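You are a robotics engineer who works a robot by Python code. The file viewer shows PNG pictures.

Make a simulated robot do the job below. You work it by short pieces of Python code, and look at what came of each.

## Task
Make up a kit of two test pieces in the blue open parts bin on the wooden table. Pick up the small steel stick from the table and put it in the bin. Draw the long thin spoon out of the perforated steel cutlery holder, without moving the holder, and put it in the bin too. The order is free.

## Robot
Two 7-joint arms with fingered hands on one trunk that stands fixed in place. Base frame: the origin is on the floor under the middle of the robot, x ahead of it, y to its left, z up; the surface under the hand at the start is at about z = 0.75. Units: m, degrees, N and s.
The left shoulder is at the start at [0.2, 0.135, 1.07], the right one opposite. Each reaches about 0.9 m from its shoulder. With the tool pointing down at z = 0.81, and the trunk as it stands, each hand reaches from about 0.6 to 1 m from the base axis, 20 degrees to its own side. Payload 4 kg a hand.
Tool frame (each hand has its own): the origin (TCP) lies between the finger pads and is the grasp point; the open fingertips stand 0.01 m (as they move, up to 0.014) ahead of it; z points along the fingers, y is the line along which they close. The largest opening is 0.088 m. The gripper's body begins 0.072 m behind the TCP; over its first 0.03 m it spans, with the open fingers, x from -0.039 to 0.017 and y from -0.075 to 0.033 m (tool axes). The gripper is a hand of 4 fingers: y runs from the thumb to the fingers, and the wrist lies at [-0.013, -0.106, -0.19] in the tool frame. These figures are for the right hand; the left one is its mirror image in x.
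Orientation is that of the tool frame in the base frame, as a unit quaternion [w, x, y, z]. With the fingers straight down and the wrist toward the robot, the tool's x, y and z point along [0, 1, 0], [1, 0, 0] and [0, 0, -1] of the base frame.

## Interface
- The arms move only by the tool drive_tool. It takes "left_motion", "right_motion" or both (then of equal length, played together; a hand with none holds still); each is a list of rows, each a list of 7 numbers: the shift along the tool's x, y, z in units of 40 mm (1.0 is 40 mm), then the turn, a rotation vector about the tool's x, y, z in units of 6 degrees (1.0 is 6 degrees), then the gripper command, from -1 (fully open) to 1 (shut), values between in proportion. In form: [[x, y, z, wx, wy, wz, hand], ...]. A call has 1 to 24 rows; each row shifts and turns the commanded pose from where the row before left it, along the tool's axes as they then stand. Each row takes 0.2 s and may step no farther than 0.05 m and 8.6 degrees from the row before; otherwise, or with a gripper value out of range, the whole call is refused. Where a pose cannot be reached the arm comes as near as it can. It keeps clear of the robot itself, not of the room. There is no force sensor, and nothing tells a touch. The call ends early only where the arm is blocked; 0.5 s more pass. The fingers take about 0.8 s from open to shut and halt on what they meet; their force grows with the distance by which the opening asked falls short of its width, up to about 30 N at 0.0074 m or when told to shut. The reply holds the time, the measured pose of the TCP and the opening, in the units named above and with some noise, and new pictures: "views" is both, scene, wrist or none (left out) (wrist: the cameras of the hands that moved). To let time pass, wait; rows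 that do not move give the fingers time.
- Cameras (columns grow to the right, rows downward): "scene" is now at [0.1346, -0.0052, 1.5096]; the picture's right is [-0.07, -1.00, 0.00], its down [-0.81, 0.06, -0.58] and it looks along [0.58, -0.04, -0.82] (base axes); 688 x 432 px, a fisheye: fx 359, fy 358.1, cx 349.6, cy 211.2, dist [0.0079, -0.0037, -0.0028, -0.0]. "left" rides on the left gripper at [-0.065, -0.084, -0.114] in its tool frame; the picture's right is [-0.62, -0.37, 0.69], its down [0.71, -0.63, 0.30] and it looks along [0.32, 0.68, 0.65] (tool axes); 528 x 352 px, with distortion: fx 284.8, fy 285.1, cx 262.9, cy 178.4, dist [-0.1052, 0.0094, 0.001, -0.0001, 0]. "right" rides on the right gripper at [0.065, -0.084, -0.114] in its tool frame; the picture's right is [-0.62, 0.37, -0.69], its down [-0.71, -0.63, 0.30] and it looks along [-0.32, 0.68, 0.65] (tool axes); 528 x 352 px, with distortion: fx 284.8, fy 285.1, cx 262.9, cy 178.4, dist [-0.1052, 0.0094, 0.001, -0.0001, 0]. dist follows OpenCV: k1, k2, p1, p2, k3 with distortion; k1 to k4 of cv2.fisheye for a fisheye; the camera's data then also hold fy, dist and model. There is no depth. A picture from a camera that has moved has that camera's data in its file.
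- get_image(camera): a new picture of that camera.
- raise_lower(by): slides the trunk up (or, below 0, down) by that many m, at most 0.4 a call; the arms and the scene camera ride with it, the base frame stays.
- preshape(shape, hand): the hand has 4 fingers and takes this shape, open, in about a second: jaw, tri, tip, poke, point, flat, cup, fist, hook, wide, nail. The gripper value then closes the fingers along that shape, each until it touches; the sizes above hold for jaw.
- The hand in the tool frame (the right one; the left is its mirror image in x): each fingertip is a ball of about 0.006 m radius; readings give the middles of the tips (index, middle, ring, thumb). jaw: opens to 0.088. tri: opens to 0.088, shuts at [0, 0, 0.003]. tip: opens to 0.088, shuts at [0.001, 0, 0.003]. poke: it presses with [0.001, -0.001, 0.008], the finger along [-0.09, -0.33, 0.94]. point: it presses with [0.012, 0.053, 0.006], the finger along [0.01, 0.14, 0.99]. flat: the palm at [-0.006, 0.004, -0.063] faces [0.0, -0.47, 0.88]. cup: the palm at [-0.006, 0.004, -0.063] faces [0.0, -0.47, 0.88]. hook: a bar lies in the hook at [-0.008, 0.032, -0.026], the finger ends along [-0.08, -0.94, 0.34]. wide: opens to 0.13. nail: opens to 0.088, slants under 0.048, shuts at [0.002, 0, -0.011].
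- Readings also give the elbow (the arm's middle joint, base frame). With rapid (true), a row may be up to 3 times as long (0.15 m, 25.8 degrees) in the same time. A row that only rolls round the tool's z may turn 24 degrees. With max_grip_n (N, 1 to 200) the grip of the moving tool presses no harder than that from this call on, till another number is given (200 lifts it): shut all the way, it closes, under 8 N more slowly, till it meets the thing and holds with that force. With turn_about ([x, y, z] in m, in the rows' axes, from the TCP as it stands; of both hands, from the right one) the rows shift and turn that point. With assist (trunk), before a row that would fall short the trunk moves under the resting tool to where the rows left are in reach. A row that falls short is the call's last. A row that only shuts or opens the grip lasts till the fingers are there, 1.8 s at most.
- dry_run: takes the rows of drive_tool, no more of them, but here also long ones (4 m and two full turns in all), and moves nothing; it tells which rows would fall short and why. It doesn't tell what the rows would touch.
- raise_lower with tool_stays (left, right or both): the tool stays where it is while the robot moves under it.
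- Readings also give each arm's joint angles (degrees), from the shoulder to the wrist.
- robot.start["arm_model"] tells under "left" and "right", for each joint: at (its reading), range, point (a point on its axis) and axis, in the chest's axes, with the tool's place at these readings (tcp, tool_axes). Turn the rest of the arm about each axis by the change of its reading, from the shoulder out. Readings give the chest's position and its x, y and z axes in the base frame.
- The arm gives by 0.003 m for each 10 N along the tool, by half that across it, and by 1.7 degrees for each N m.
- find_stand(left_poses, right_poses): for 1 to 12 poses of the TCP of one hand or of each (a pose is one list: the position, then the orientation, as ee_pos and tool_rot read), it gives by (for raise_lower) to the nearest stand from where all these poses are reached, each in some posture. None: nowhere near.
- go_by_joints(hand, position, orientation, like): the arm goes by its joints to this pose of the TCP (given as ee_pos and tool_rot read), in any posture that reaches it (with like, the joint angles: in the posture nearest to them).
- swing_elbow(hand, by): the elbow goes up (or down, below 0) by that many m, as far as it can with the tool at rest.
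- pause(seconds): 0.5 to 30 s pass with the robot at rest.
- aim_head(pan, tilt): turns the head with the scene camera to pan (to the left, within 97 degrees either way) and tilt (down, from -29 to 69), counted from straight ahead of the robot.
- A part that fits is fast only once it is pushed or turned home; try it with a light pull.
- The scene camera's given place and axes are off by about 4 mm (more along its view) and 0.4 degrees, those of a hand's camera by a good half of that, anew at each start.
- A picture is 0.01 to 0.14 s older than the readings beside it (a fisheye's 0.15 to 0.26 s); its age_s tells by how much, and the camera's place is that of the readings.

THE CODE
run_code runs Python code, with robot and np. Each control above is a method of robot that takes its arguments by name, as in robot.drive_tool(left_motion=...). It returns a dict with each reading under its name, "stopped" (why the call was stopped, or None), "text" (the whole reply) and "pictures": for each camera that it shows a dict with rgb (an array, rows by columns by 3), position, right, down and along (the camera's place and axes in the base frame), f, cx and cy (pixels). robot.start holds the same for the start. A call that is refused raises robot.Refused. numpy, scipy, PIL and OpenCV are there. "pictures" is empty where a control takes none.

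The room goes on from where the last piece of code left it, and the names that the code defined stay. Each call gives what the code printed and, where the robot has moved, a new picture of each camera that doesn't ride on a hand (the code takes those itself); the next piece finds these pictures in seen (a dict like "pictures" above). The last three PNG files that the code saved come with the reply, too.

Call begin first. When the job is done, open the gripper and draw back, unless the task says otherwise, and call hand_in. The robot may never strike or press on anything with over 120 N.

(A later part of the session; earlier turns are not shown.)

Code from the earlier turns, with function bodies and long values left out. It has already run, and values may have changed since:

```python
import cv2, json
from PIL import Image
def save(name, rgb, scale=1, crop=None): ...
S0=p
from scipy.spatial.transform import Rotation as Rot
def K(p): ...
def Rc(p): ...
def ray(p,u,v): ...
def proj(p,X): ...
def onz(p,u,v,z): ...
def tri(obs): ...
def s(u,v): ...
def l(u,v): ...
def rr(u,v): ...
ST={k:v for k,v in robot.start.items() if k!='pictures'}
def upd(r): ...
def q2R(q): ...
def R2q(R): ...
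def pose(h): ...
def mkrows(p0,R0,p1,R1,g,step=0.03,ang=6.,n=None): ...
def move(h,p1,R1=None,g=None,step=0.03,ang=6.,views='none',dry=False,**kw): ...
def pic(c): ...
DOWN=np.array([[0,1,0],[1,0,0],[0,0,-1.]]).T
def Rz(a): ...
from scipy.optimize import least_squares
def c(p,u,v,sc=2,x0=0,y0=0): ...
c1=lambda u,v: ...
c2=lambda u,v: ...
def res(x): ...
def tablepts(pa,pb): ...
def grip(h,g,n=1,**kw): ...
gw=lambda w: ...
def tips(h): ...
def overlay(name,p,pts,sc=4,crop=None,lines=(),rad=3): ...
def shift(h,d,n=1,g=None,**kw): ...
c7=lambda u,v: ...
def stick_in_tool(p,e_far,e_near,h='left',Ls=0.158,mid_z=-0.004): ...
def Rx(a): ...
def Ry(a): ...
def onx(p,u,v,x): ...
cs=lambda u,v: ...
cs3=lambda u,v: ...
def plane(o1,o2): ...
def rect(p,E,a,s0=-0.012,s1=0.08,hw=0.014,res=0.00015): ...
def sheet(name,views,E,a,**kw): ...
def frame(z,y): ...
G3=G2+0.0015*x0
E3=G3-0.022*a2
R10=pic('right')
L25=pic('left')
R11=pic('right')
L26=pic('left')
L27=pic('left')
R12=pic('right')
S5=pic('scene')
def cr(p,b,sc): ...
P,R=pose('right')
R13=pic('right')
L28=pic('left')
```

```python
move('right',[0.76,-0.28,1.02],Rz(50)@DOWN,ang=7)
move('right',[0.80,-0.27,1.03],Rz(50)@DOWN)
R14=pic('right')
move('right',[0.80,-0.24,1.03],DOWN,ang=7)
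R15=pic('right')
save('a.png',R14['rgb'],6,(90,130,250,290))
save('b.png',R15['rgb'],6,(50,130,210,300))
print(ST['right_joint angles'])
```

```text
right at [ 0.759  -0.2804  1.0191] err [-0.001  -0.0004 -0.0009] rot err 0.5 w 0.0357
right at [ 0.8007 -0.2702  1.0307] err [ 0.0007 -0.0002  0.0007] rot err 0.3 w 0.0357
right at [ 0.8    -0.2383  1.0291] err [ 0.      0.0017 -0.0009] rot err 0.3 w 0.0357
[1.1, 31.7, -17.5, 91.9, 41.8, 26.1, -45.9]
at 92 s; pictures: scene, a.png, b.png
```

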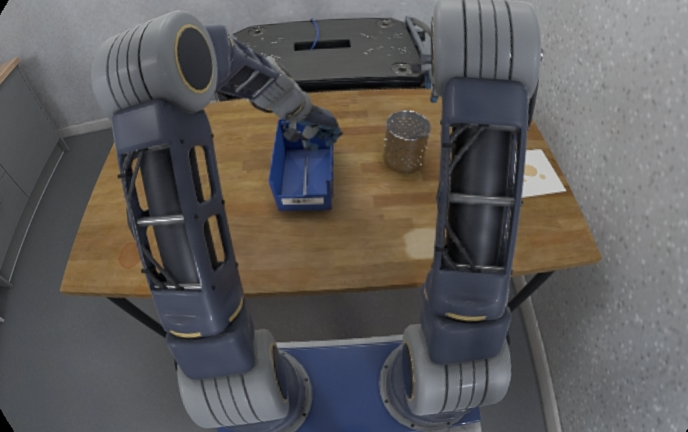

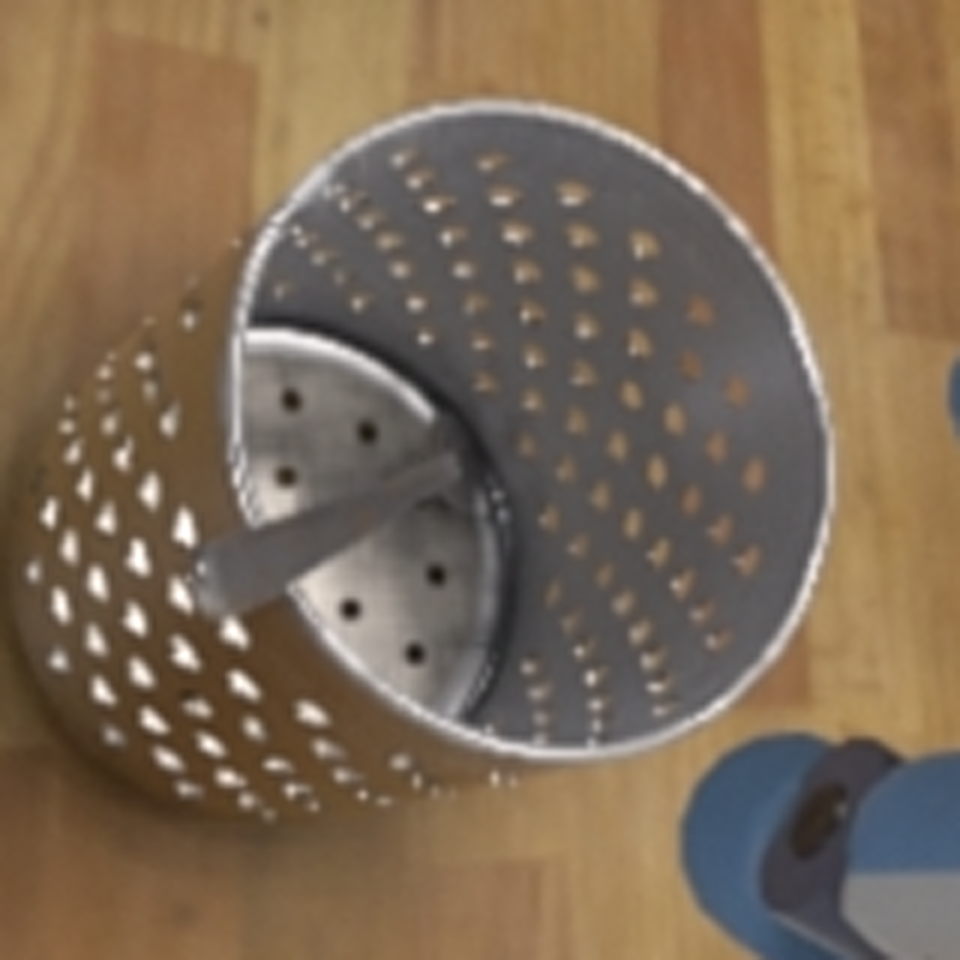

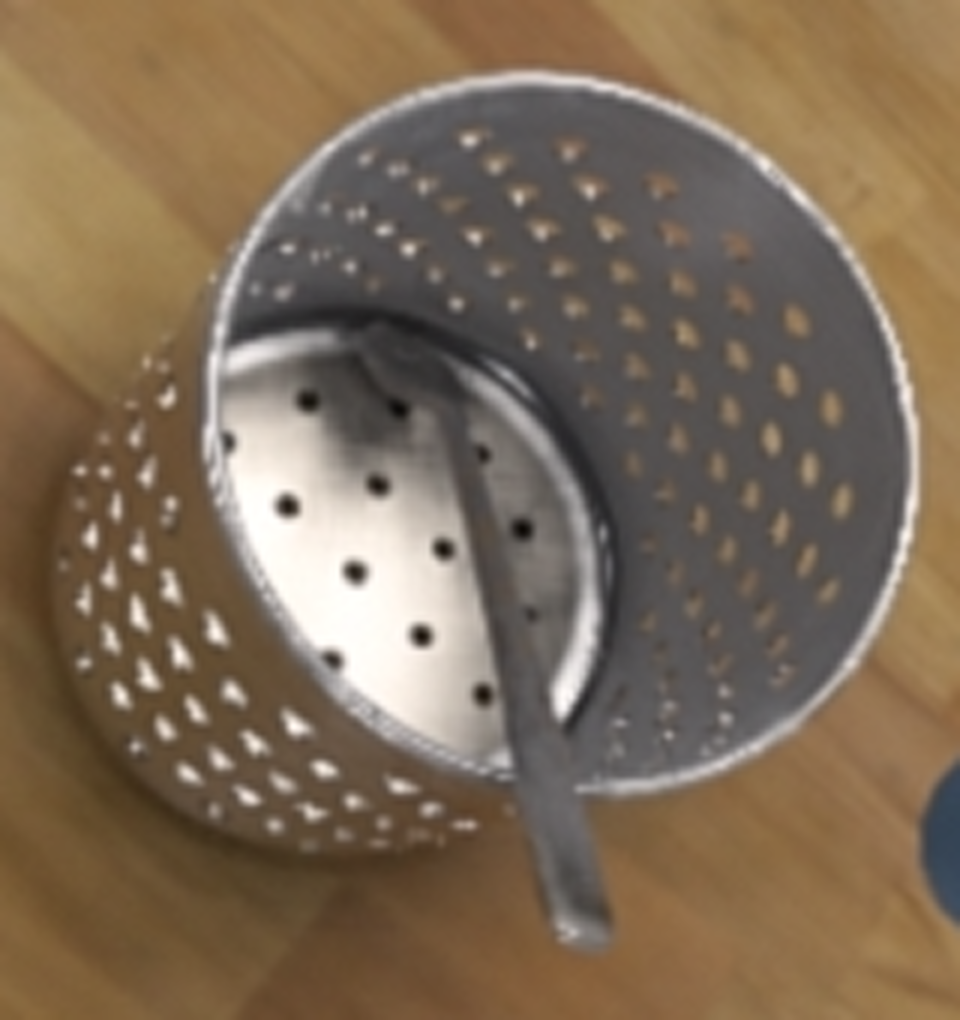

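```python
c14=lambda u,v:c(R14,u,v,6,90,130); c15=lambda u,v:c(R15,u,v,6,50,130); c28=lambda u,v:c(L28,u,v,6,160,0); c13=lambda u,v:c(R13,u,v,4,130,90)
def fitrim(rim,z=0.8842):
    f=least_squares(lambda x:[np.linalg.norm(onz(*o,z)[:2]-x[:2])-x[2] for o in rim],[0.85,-0.2,0.058]); return f.x
print('before',fitrim([c2(520,52),c2(190,380),c2(897,430),c2(480,755),c2(780,175),c2(260,190),c2(800,675),c2(260,590)]))
print('now',fitrim([c15(545,76),c15(212,410),c15(914,460),c15(480,775),c15(780,175),c15(285,200),c15(830,700),c15(275,600)]), fitrim([c14(495,105),c14(235,400),c14(829,470),c14(570,753),c14(720,205),c14(320,175),c14(750,680),c14(340,650)]))
print('end',tri([c14(200,585),c15(583,945),c28(351,236),c13(264,522)]))
print('end',tri([c14(200,585),c15(583,945),c13(264,522)]))
print('corners',tri([c14(197,552),c15(555,938)]),tri([c14(215,615),c15(611,940)]))
print('neck',tri([c14(455,468),c15(450,400)]),'tip',onz(*c15(378,325),0.757))
pl=[plane(c15(582,930),c15(520,690)),plane(c28(351,240),c28(392,540)),plane(c14(205,585),c14(380,505)),plane(c13(258,528),c13(175,600))]
N=np.array([p[1] for p in pl]); u,sv,vt=np.linalg.svd(N); a_=vt[-1]*np.sign(-vt[-1][2]); print(a_,sv,np.degrees(np.arctan2(a_[1],a_[0])),np.degrees(np.arccos(-a_[2])))
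E4=tri([c14(200,585),c15(583,945),c28(351,236),c13(264,522)])[0]; a4=a_
x0=np.cross([0,0,1],a4); x0/=np.linalg.norm(x0); n=np.cross(a4,x0)
sheet('a.png',[('R14',R14),('R15',R15),('L28',L28),('R12',R12),('R13',R13)],E4,a4)
```

```text
before [ 0.851  -0.2066  0.0586]
now [ 0.8495 -0.2097  0.0591] [ 0.8472 -0.2091  0.0586]
end (array([ 0.7751, -0.2481,  0.9131]), [0.0005, 0.0016, 0.0008, 0.0005])
end (array([ 0.7753, -0.2481,  0.9134]), [0.0007, 0.0013, 0.0007])
corners (array([ 0.7737, -0.2442,  0.9164]), [0.0005, 0.0005]) (array([ 0.7783, -0.2516,  0.9124]), [0.0012, 0.0012])
neck (array([ 0.8725, -0.1949,  0.7938]), [0.0019, 0.0019]) tip [ 0.8927 -0.1742  0.757 ]
[ 0.6192  0.3433 -0.7063] [1.8128 0.8446 0.0215] 29.00553050958936 45.06877241930468
at 92 s; pictures: a.png
```

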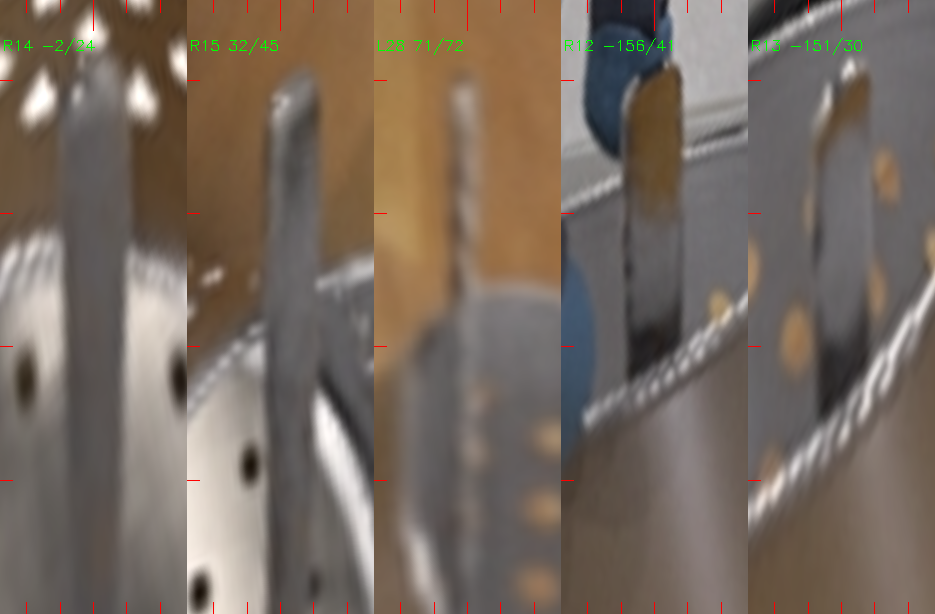

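```python
th=np.radians(-12); yv=np.cos(th)*n+np.sin(th)*x0
Rb=frame(a4,yv); ph=25
RG4=Rb@Ry(ph); print(RG4,'spoon axis in tool',RG4.T@a4)
E4=E4+0.0005*n
C=E4+0.016*a4   # contact point on the handle
T4=C-RG4@np.array([0.001,-0.0005,0.003])+0.001*yv
print('end in tool',RG4.T@(E4-T4))
HC=np.array([0.8485,-0.2094])
for nm,v,rad in [('thumb open',[0,-0.025,0.002],0.008),('thumb shut',[0.001,-0.009,0.003],0.008),('index open',[0,0.024,0.003],0.007),('index shut',[0.001,0.008,0.003],0.007),('ring knuckle',[-0.025,0.015,-0.028],0.008)]:
    X=T4+RG4@np.array(v); dr=np.linalg.norm(X[:2]-HC)-0.0595; dz=max(0,X[2]-0.8855); print(nm,X,'clear %.4f'%(np.hypot(dr,dz)-rad))
z4=RG4[:,2]
p0,R0_=pose('right')
rows=mkrows(p0,R0_,T4-0.08*a4,RG4,0,n=10)+mkrows(T4-0.08*a4,RG4,T4,RG4,0,n=3)+mkrows(T4,RG4,T4-0.09*a4+0.043*n,RG4,0,n=4)+mkrows(T4,RG4,T4+[0,0,0.09],RG4,0,n=4)
print(robot.dry_run(right_motion=rows)['text'])
```

```text
[[-0.5751  0.705   0.415 ]
 [ 0.6948  0.1531  0.7027]
 [ 0.4319  0.6925 -0.5779]] spoon axis in tool [-0.4226 -0.      0.9063]
end in tool [ 0.0078 -0.0015 -0.0115]
thumb open [ 0.7689 -0.2474  0.886 ] clear 0.0207
thumb shut [ 0.7801 -0.2436  0.8969] clear 0.0125
index open [ 0.8039 -0.2392  0.9194] clear 0.0274
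index shut [ 0.7921 -0.241   0.9087] clear 0.0168
ring knuckle [ 0.7991 -0.2797  0.9202] clear 0.0357
every row is in reach
right fingertips at the last pose, as now bent (base frame): [[0.776, -0.256, 1.103], [0.743, -0.295, 1.107], [0.746, -0.31, 1.103], [0.74, -0.264, 1.07]]
at 92 s; pictures: scene
```

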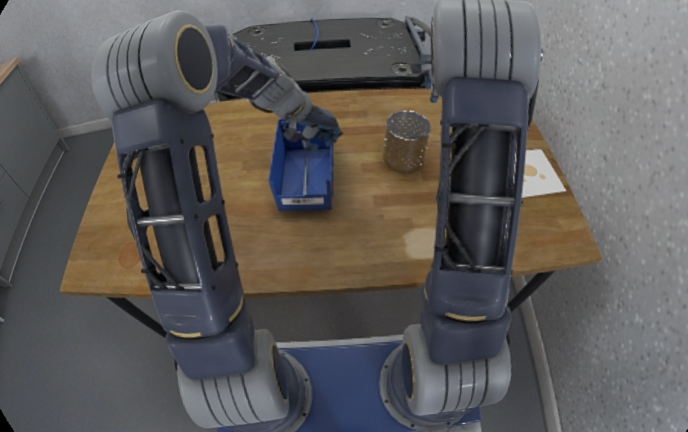

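```python
move('right',T4-0.08*a4+[0,0,0.02],RG4,ang=6)
r=move('right',T4-0.03*a4,RG4,step=0.01)
print(ST['right_joint angles'],ST['right_elbow'])
def views(tag=''):
    Rr=pic('right'); overlay('a.png',Rr,list(tips('right')[[0,3]])+[E4,C],6,(150,130,330,290),rad=2)
    Ll=pic('left'); overlay('b.png',Ll,list(tips('right')[[0,3]])+[E4,C],8,(160,0,270,110),rad=2)
    P,R=pose('right'); print('C in tool',R.T@(C-P),'E in tool',R.T@(E4-P))
    return Rr,Ll
R16,L29=views()
```

```text
right at [ 0.7362 -0.2725  0.9815] err [-0.     -0.      0.0005] rot err 0.6 w 0.0357
right at [ 0.7666 -0.2553  0.9247] err [-0.0006 -0.     -0.001 ] rot err 0.4 w 0.0357
[50.1, 61.6, 23.4, 94.5, 89.6, 64.8, -129.7] [0.4262, -0.3831, 1.214]
C in tool [-0.0117 -0.0003  0.0298] E in tool [-0.0049 -0.0004  0.0154]
at 97 s; pictures: scene, a.png, b.png
```

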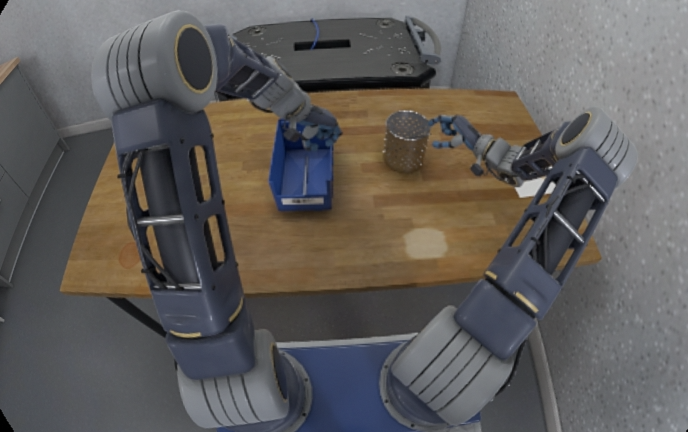

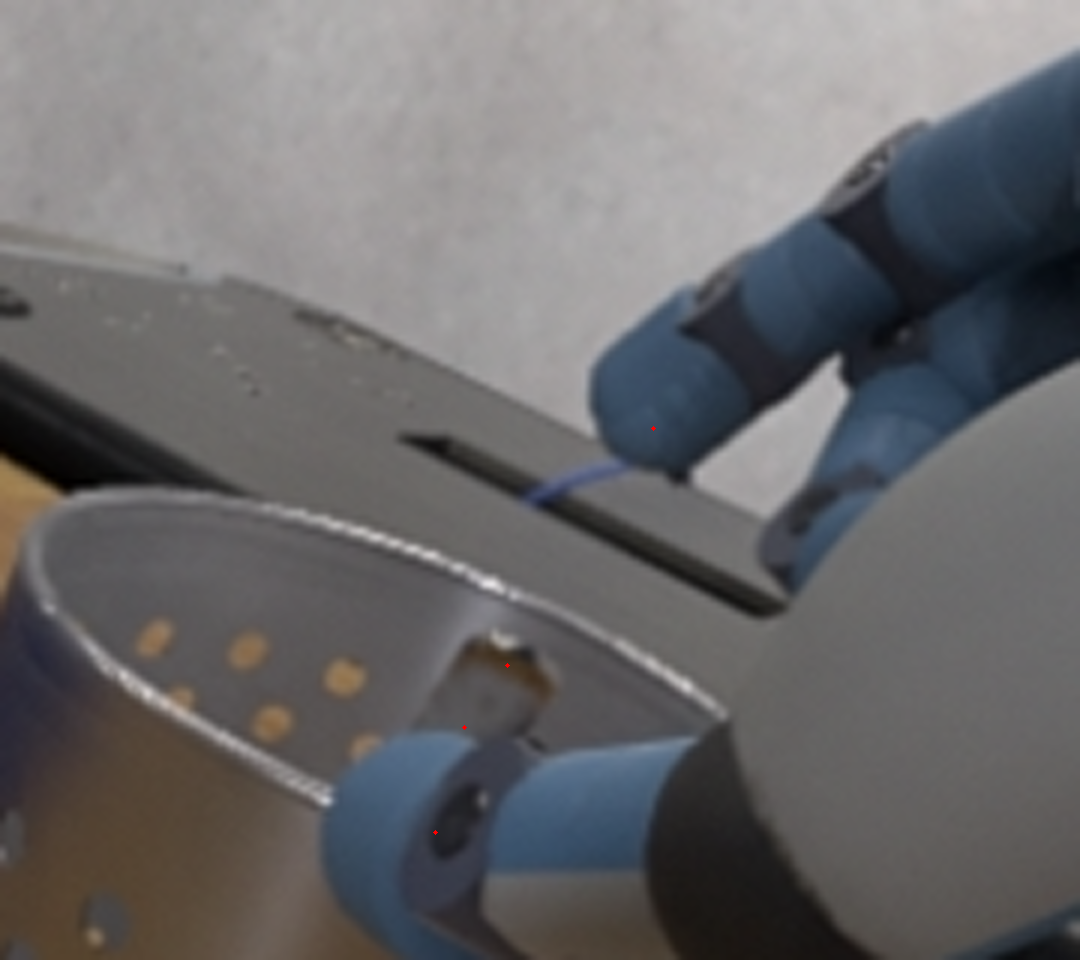

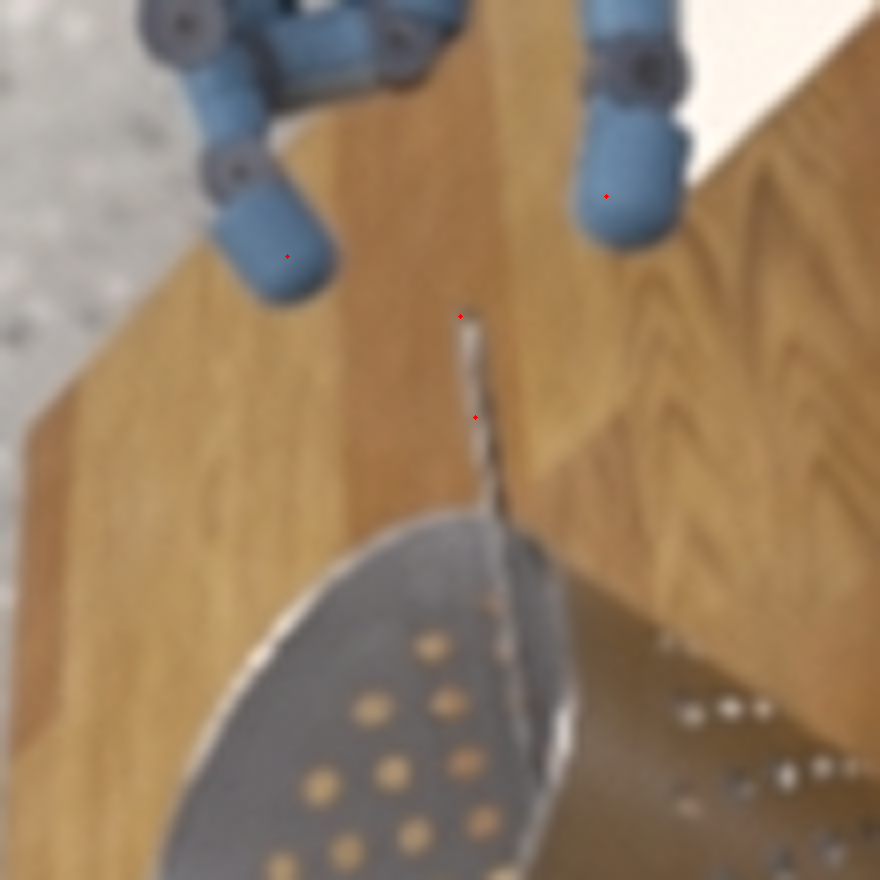

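```python
shift('right',0.022*a4,4)
R17,L30=views()
```

```text
right at [0.7808, -0.2484, 0.9098] [-0.009, 0.461, 0.759, 0.459] w 0.0357
C in tool [-0.0018 -0.0011  0.0105] E in tool [ 0.005  -0.0012 -0.004 ]
at 98 s; pictures: scene, a.png, b.png
```

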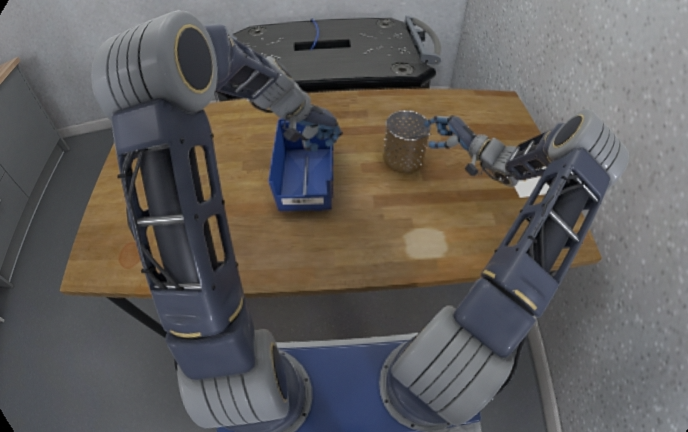

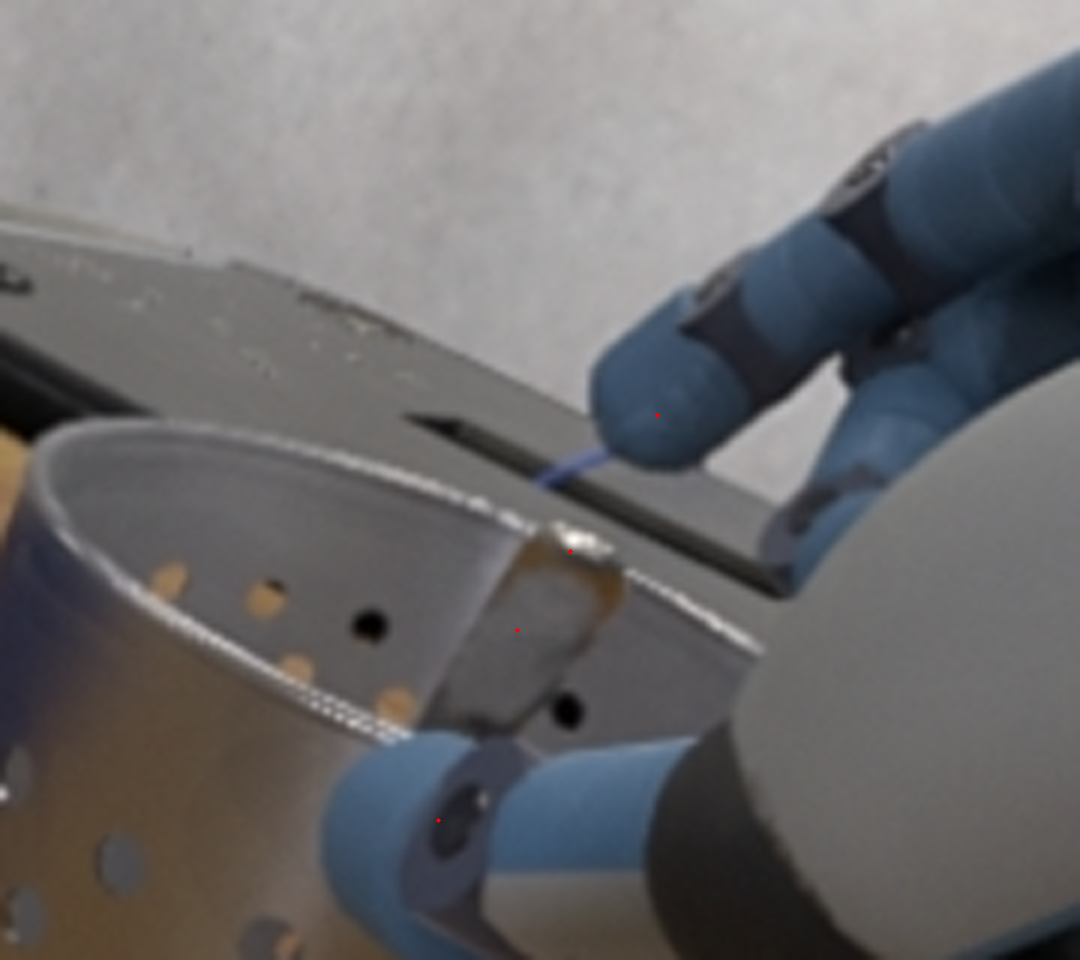

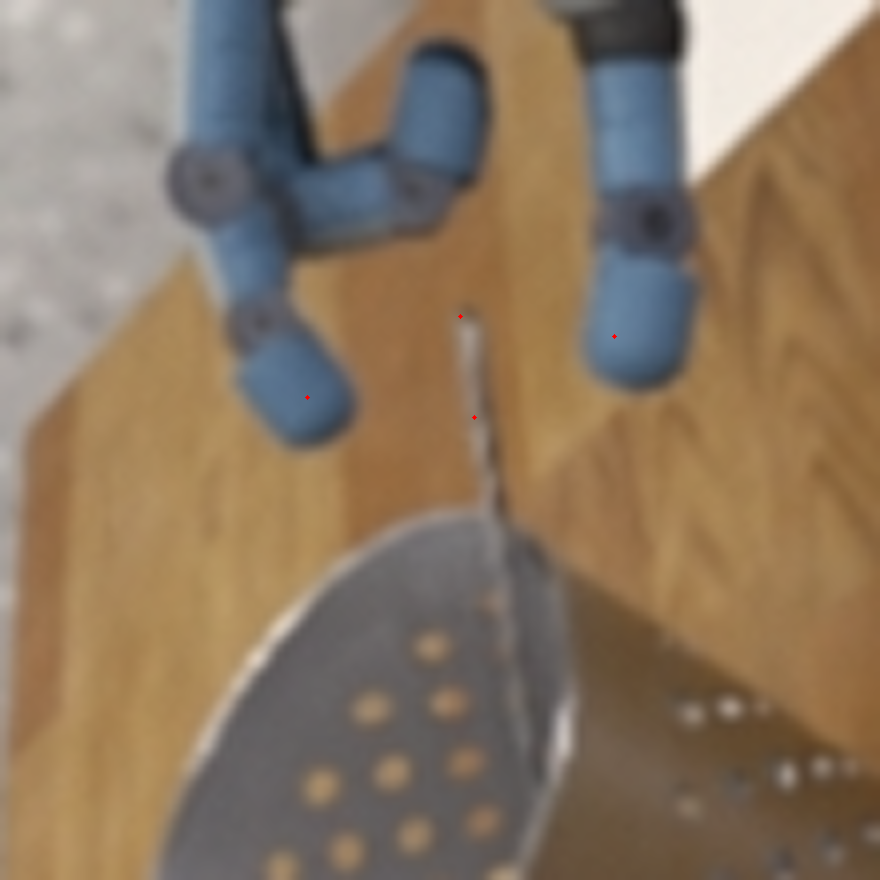

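```python
shift('right',0.008*a4+0.0005*yv,3)
R18,L31=views()
P,R=pose('right'); print('pinch px',(proj(R18,P+R@np.array([0.001,-0.0005,0.003]))[0]-[150,130]+.5)*6)
```

```text
right at [0.7869, -0.2461, 0.9039] [-0.009, 0.46, 0.76, 0.459] w 0.0357
C in tool [ 0.0027 -0.0017  0.003 ] E in tool [ 0.0095 -0.0018 -0.0115]
pinch px [553.3118 608.3964]
at 99 s; pictures: scene, a.png, b.png
```

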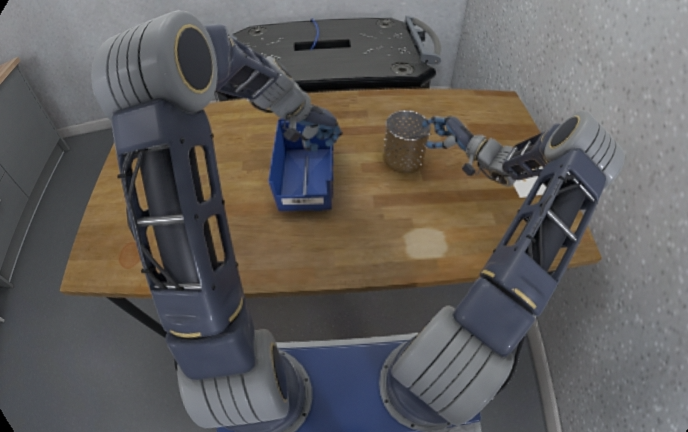

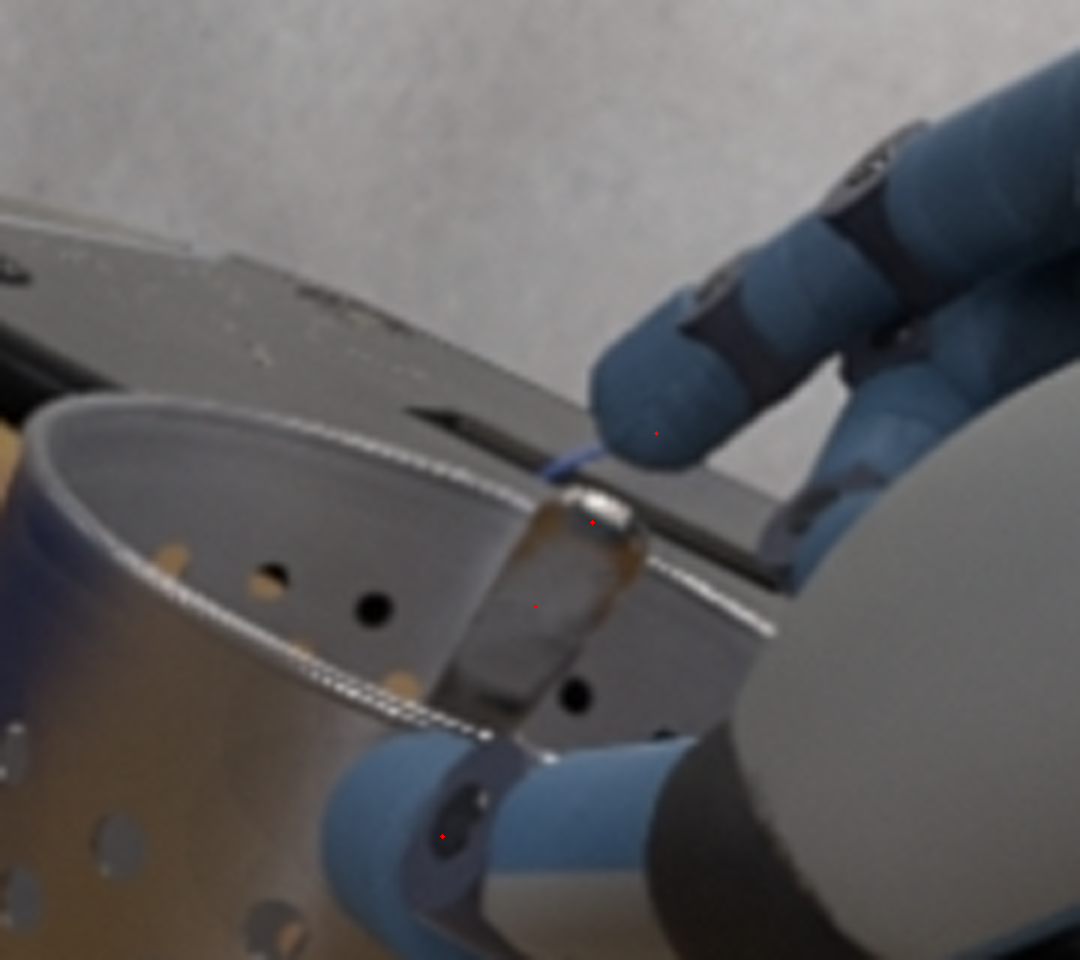

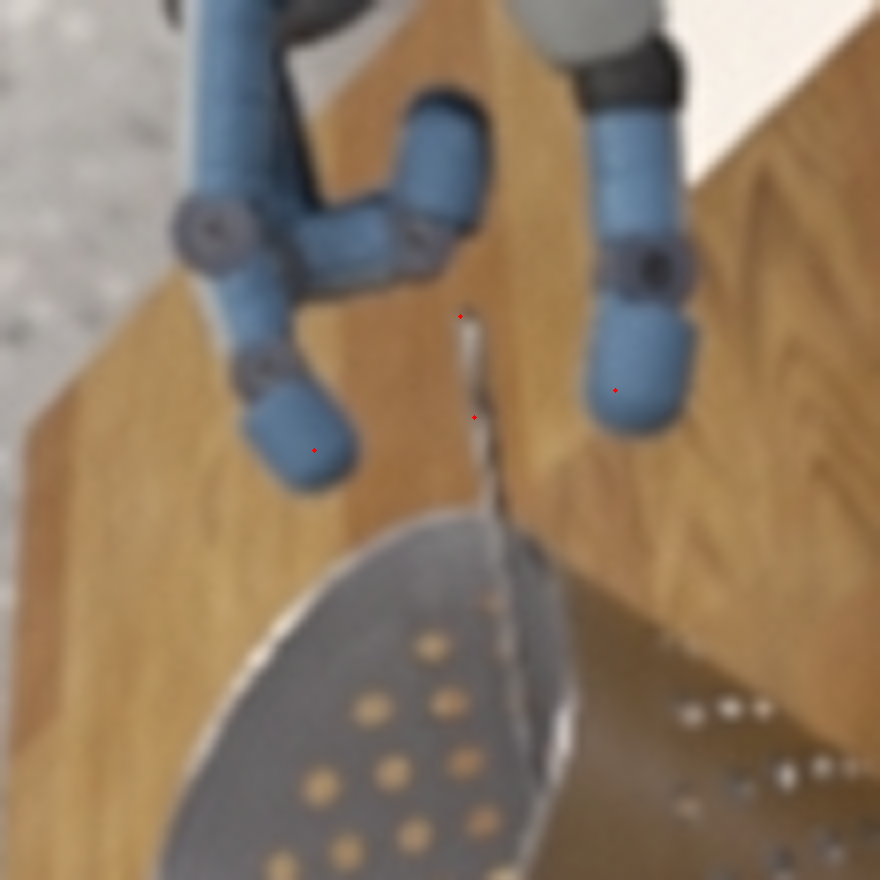

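```python
grip('right',gw(0.022),2,max_grip_n=7)
grip('right',gw(0.012),2)
R19,L32=views()
```

```text
right g 0.5 w 0.022 [[0.0, 0.0175, 0.0032], [-0.007, -0.0029, -0.0381], [-0.0208, -0.0065, -0.0462], [0.001, -0.0181, 0.0015]] [0.7868, -0.2463, 0.9037]
right g 0.727 w 0.0101 [[0.0004, 0.0111, 0.0033], [-0.0075, -0.0026, -0.0397], [-0.0207, -0.0053, -0.0466], [0.0001, -0.0135, 0.0032]] [0.7868, -0.2463, 0.9037]
C in tool [ 0.0028 -0.0015  0.0031] E in tool [ 0.0097 -0.0016 -0.0114]
at 102 s; pictures: scene, a.png, b.png
```

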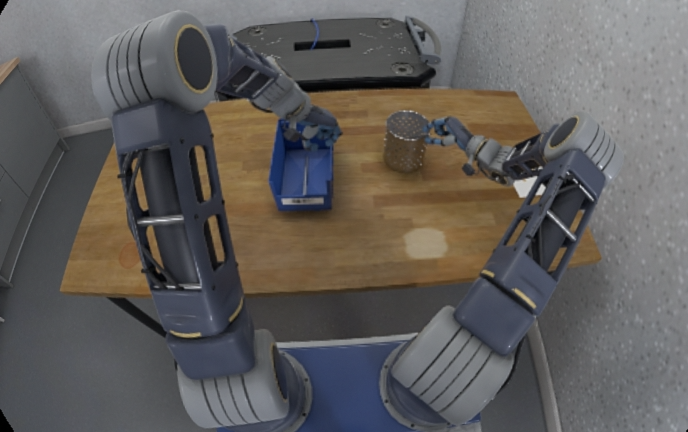

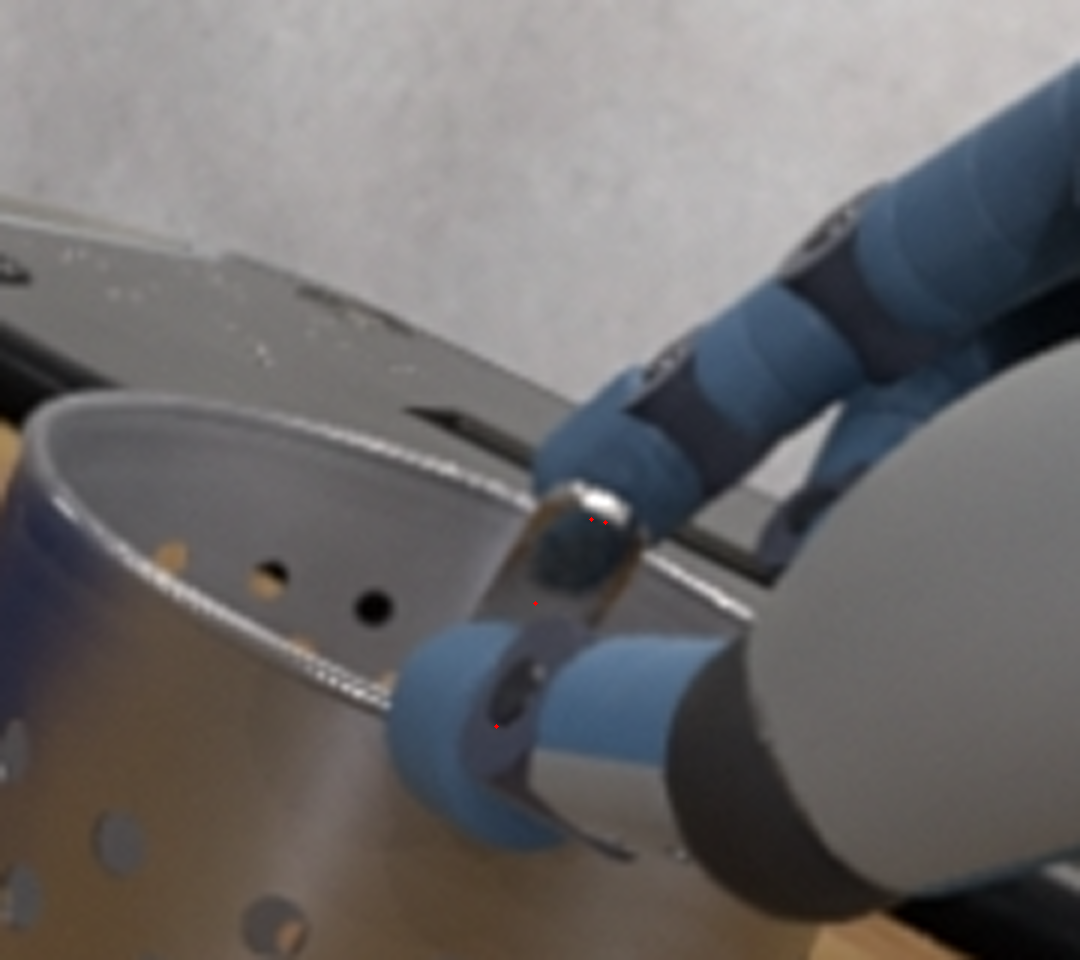

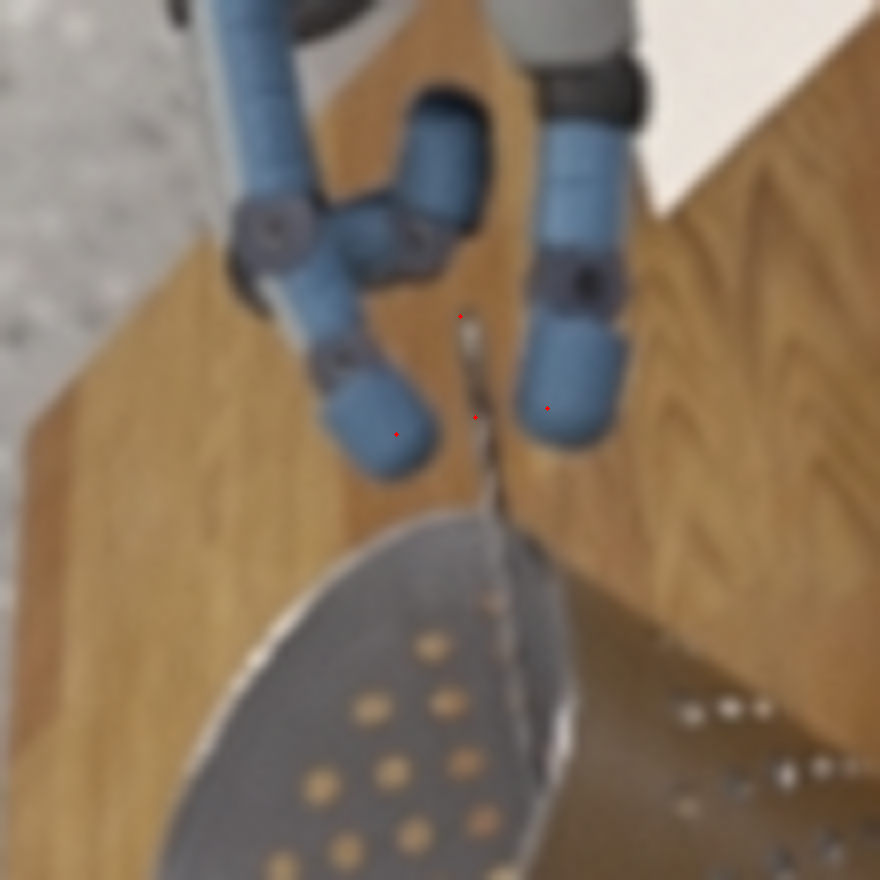

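```python
grip('right',1.0,1,max_grip_n=7)
grip('right',1.0,4)
R20,L33=views()
```

```text
right g 1.0 w 0.0 [[0.0017, 0.0051, 0.0041], [-0.0071, -0.0031, -0.0424], [-0.0212, -0.0063, -0.0487], [-0.0001, -0.0051, 0.002]] [0.7868, -0.2462, 0.9036]
right g 1.0 w 0.0 [[0.0016, 0.0048, 0.0035], [-0.0077, -0.0025, -0.0492], [-0.0215, -0.005, -0.0543], [0.0003, -0.0059, 0.0025]] [0.7868, -0.2463, 0.9037]
C in tool [ 0.0028 -0.0015  0.0031] E in tool [ 0.0097 -0.0016 -0.0114]
at 104 s; pictures: scene, a.png, b.png
```

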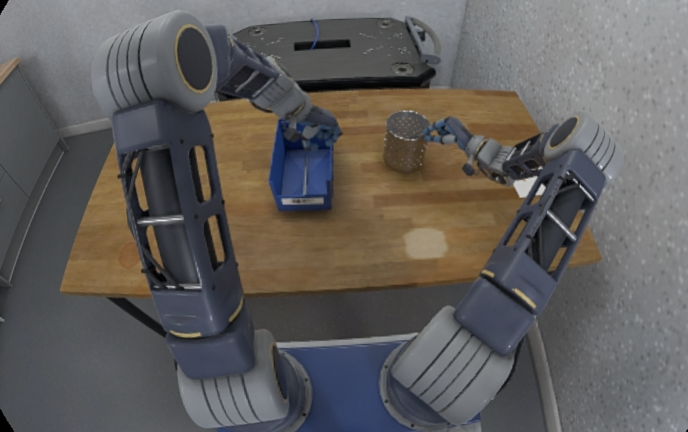

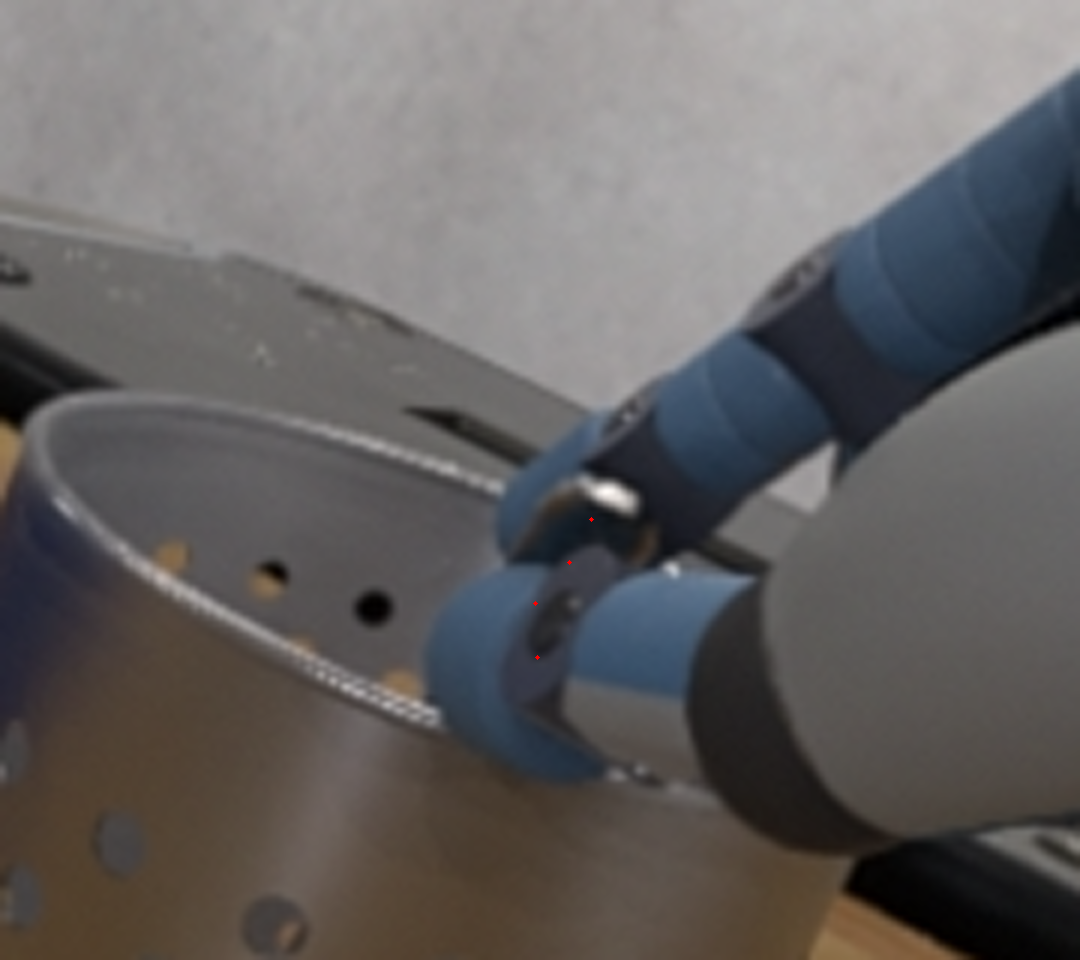

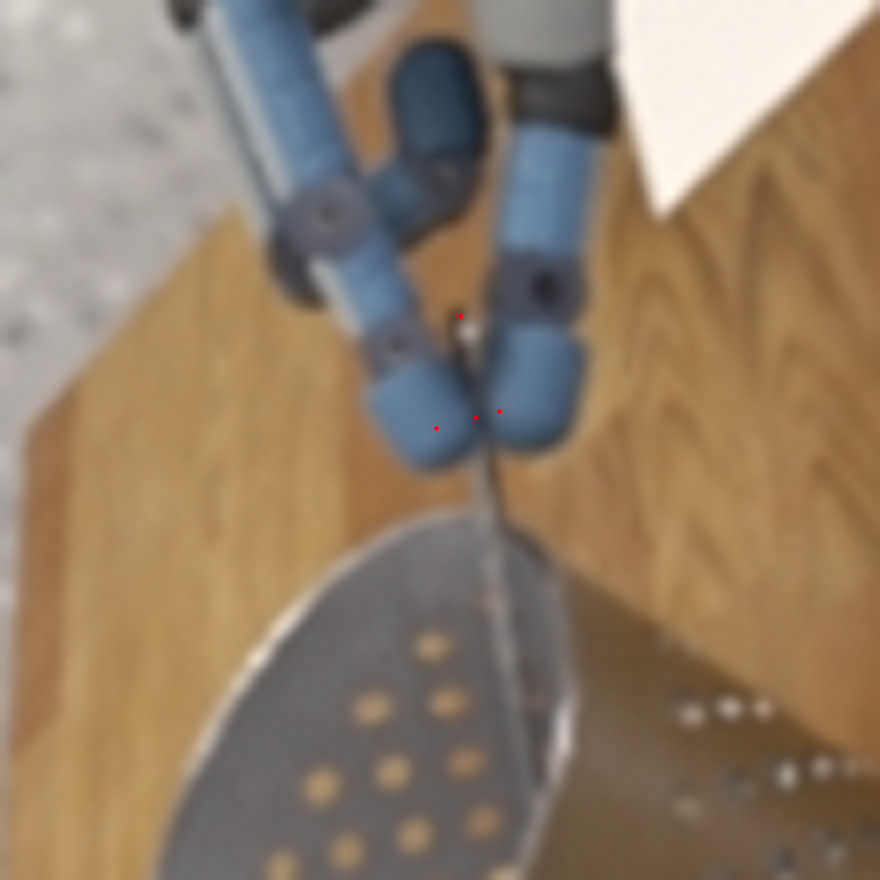

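```python
shift('right',-0.025*a4+0.007*n,6)
R21=pic('right'); L34=pic('left')
save('a.png',R21['rgb'],3,(30,110,370,352)); save('b.png',L34['rgb'],5,(150,0,310,180))
print(ST['right_fingertips'])
```

```text
right at [0.7727, -0.253, 0.9282] [-0.006, 0.46, 0.76, 0.46] w 0.0
[[0.0016, 0.0048, 0.0035], [-0.0077, -0.0025, -0.0492], [-0.0206, -0.0035, -0.0552], [0.0003, -0.0059, 0.0025]]
at 106 s; pictures: scene, a.png, b.png
```

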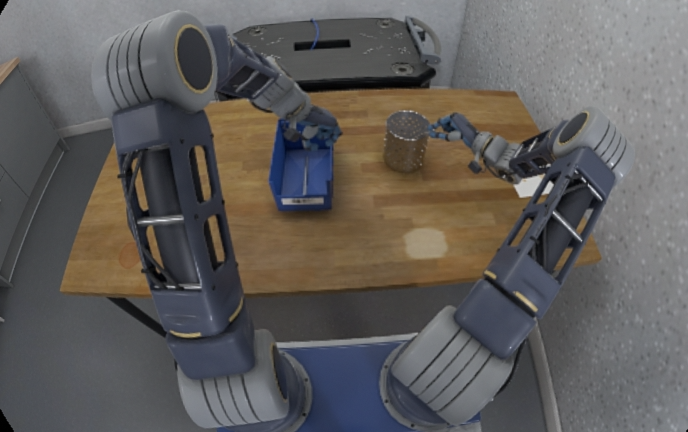

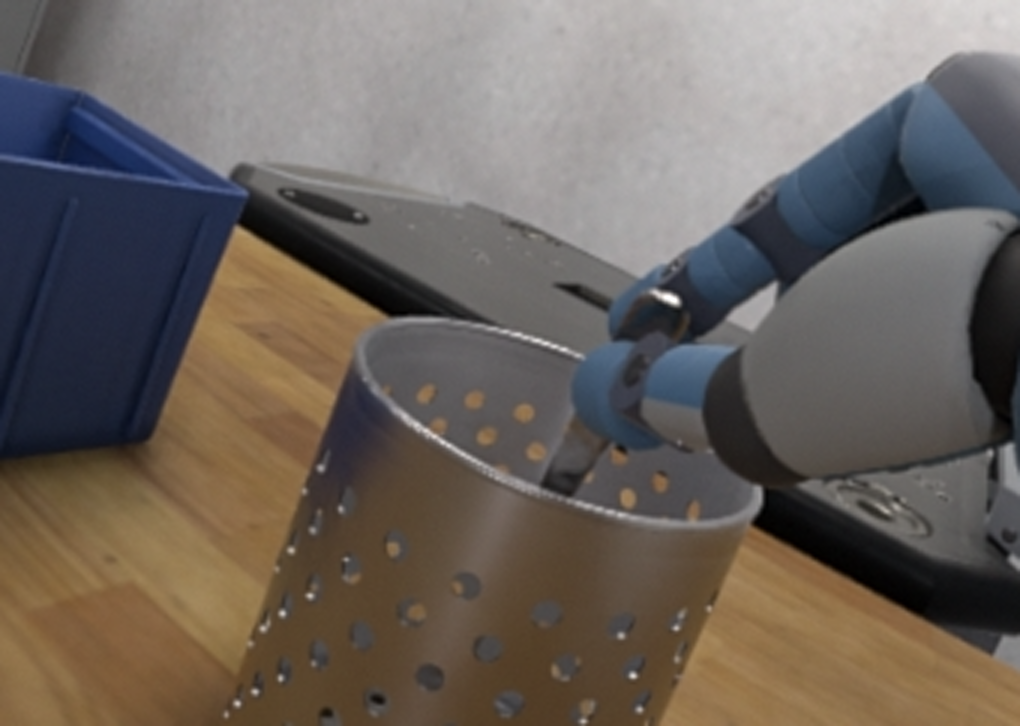

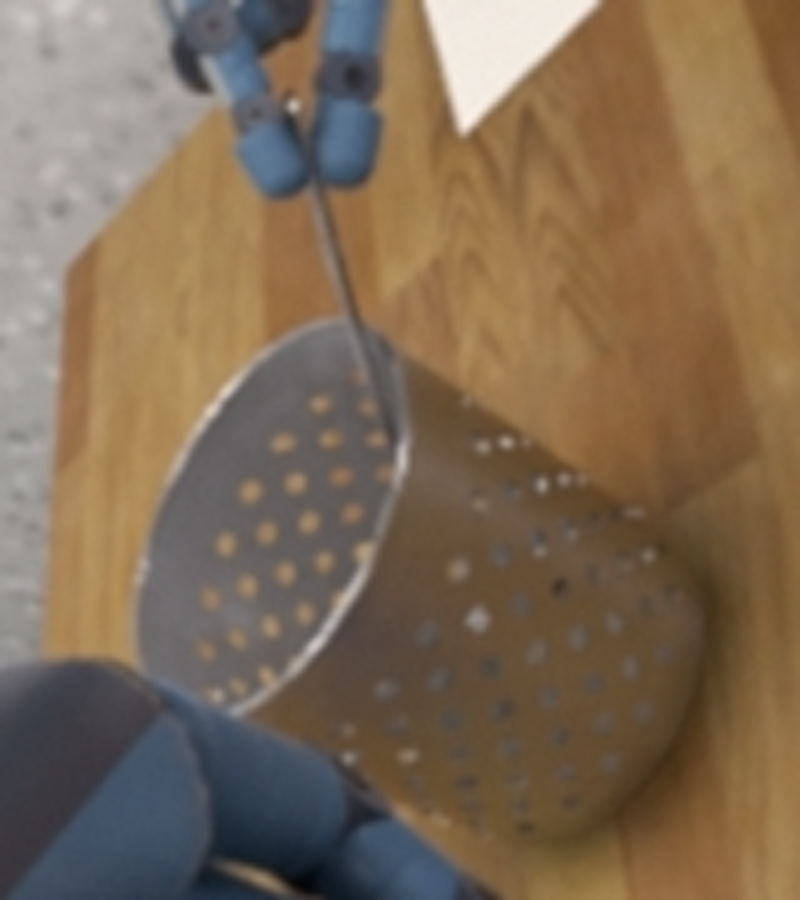

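```python
P,R=pose('right')
def about(axis,deg): return Rot.from_rotvec(np.radians(deg)*np.array(axis)/np.linalg.norm(axis)).as_matrix()
TIP=np.array([0.866,-0.198,0.763])
way=[]
for k,(deg,up) in enumerate([(10,0.008),(20,0.014),(30,0.018),(40,0.022)]):
    Q=about(x0,deg*0.8); way.append((TIP+Q@(P-TIP)+[0,0,up]-k/3*np.array([0.010,0.003,0]),about(x0,deg)@R))
    print(way[-1][0])
rows=[];pp,RR=P,R
for p1,R1_ in way:
    rows+=mkrows(pp,RR,p1,R1_,1.0,n=4); pp,RR=p1,R1_
print(robot.dry_run(right_motion=rows+mkrows(pp,RR,pp+[0,0,0.15],RR,1.0,n=5))['text'])
```

```text
[ 0.7937 -0.2413  0.9497]
[ 0.8129 -0.2299  0.9656]
[ 0.833  -0.2179  0.976 ]
[ 0.8537 -0.2056  0.9825]
every row is in reach
right fingertips at the last pose, as now bent (base frame): [[0.86, -0.2, 1.129], [0.858, -0.233, 1.172], [0.861, -0.248, 1.171], [0.849, -0.205, 1.129]]
at 106 s; pictures: scene
```

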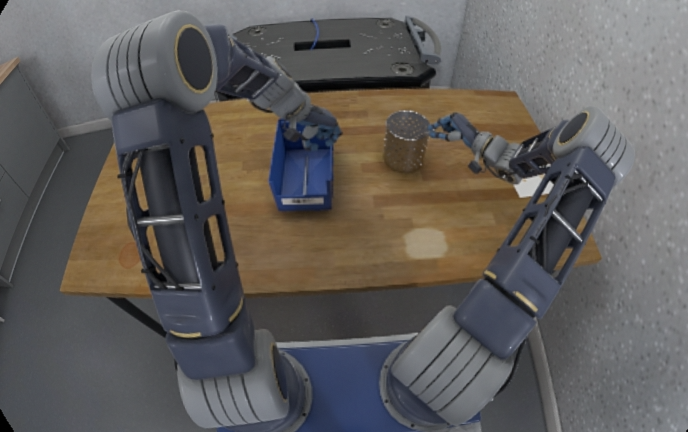

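```python
r=upd(robot.drive_tool(right_motion=rows,views='none'))
print(r['right_ee_pos'],r['right_joint angles'],r['right_fingertips'])
R22=pic('right'); L35=pic('left')
save('a.png',R22['rgb'],3,(30,110,370,352)); save('b.png',L35['rgb'],5,(90,0,310,180))
S6=pic('scene'); save('c.png',S6['rgb'],8,(365,70,475,180))
```

```text
[0.8559, -0.205, 0.9827] [20.3, 51.3, 2.3, 68.7, 56.8, 51.0, -62.7] [[0.0016, 0.0048, 0.0035], [-0.0077, -0.0025, -0.0492], [-0.0206, -0.0035, -0.0552], [0.0003, -0.0059, 0.0025]]
at 109 s; pictures: scene, a.png, b.png, c.png
```

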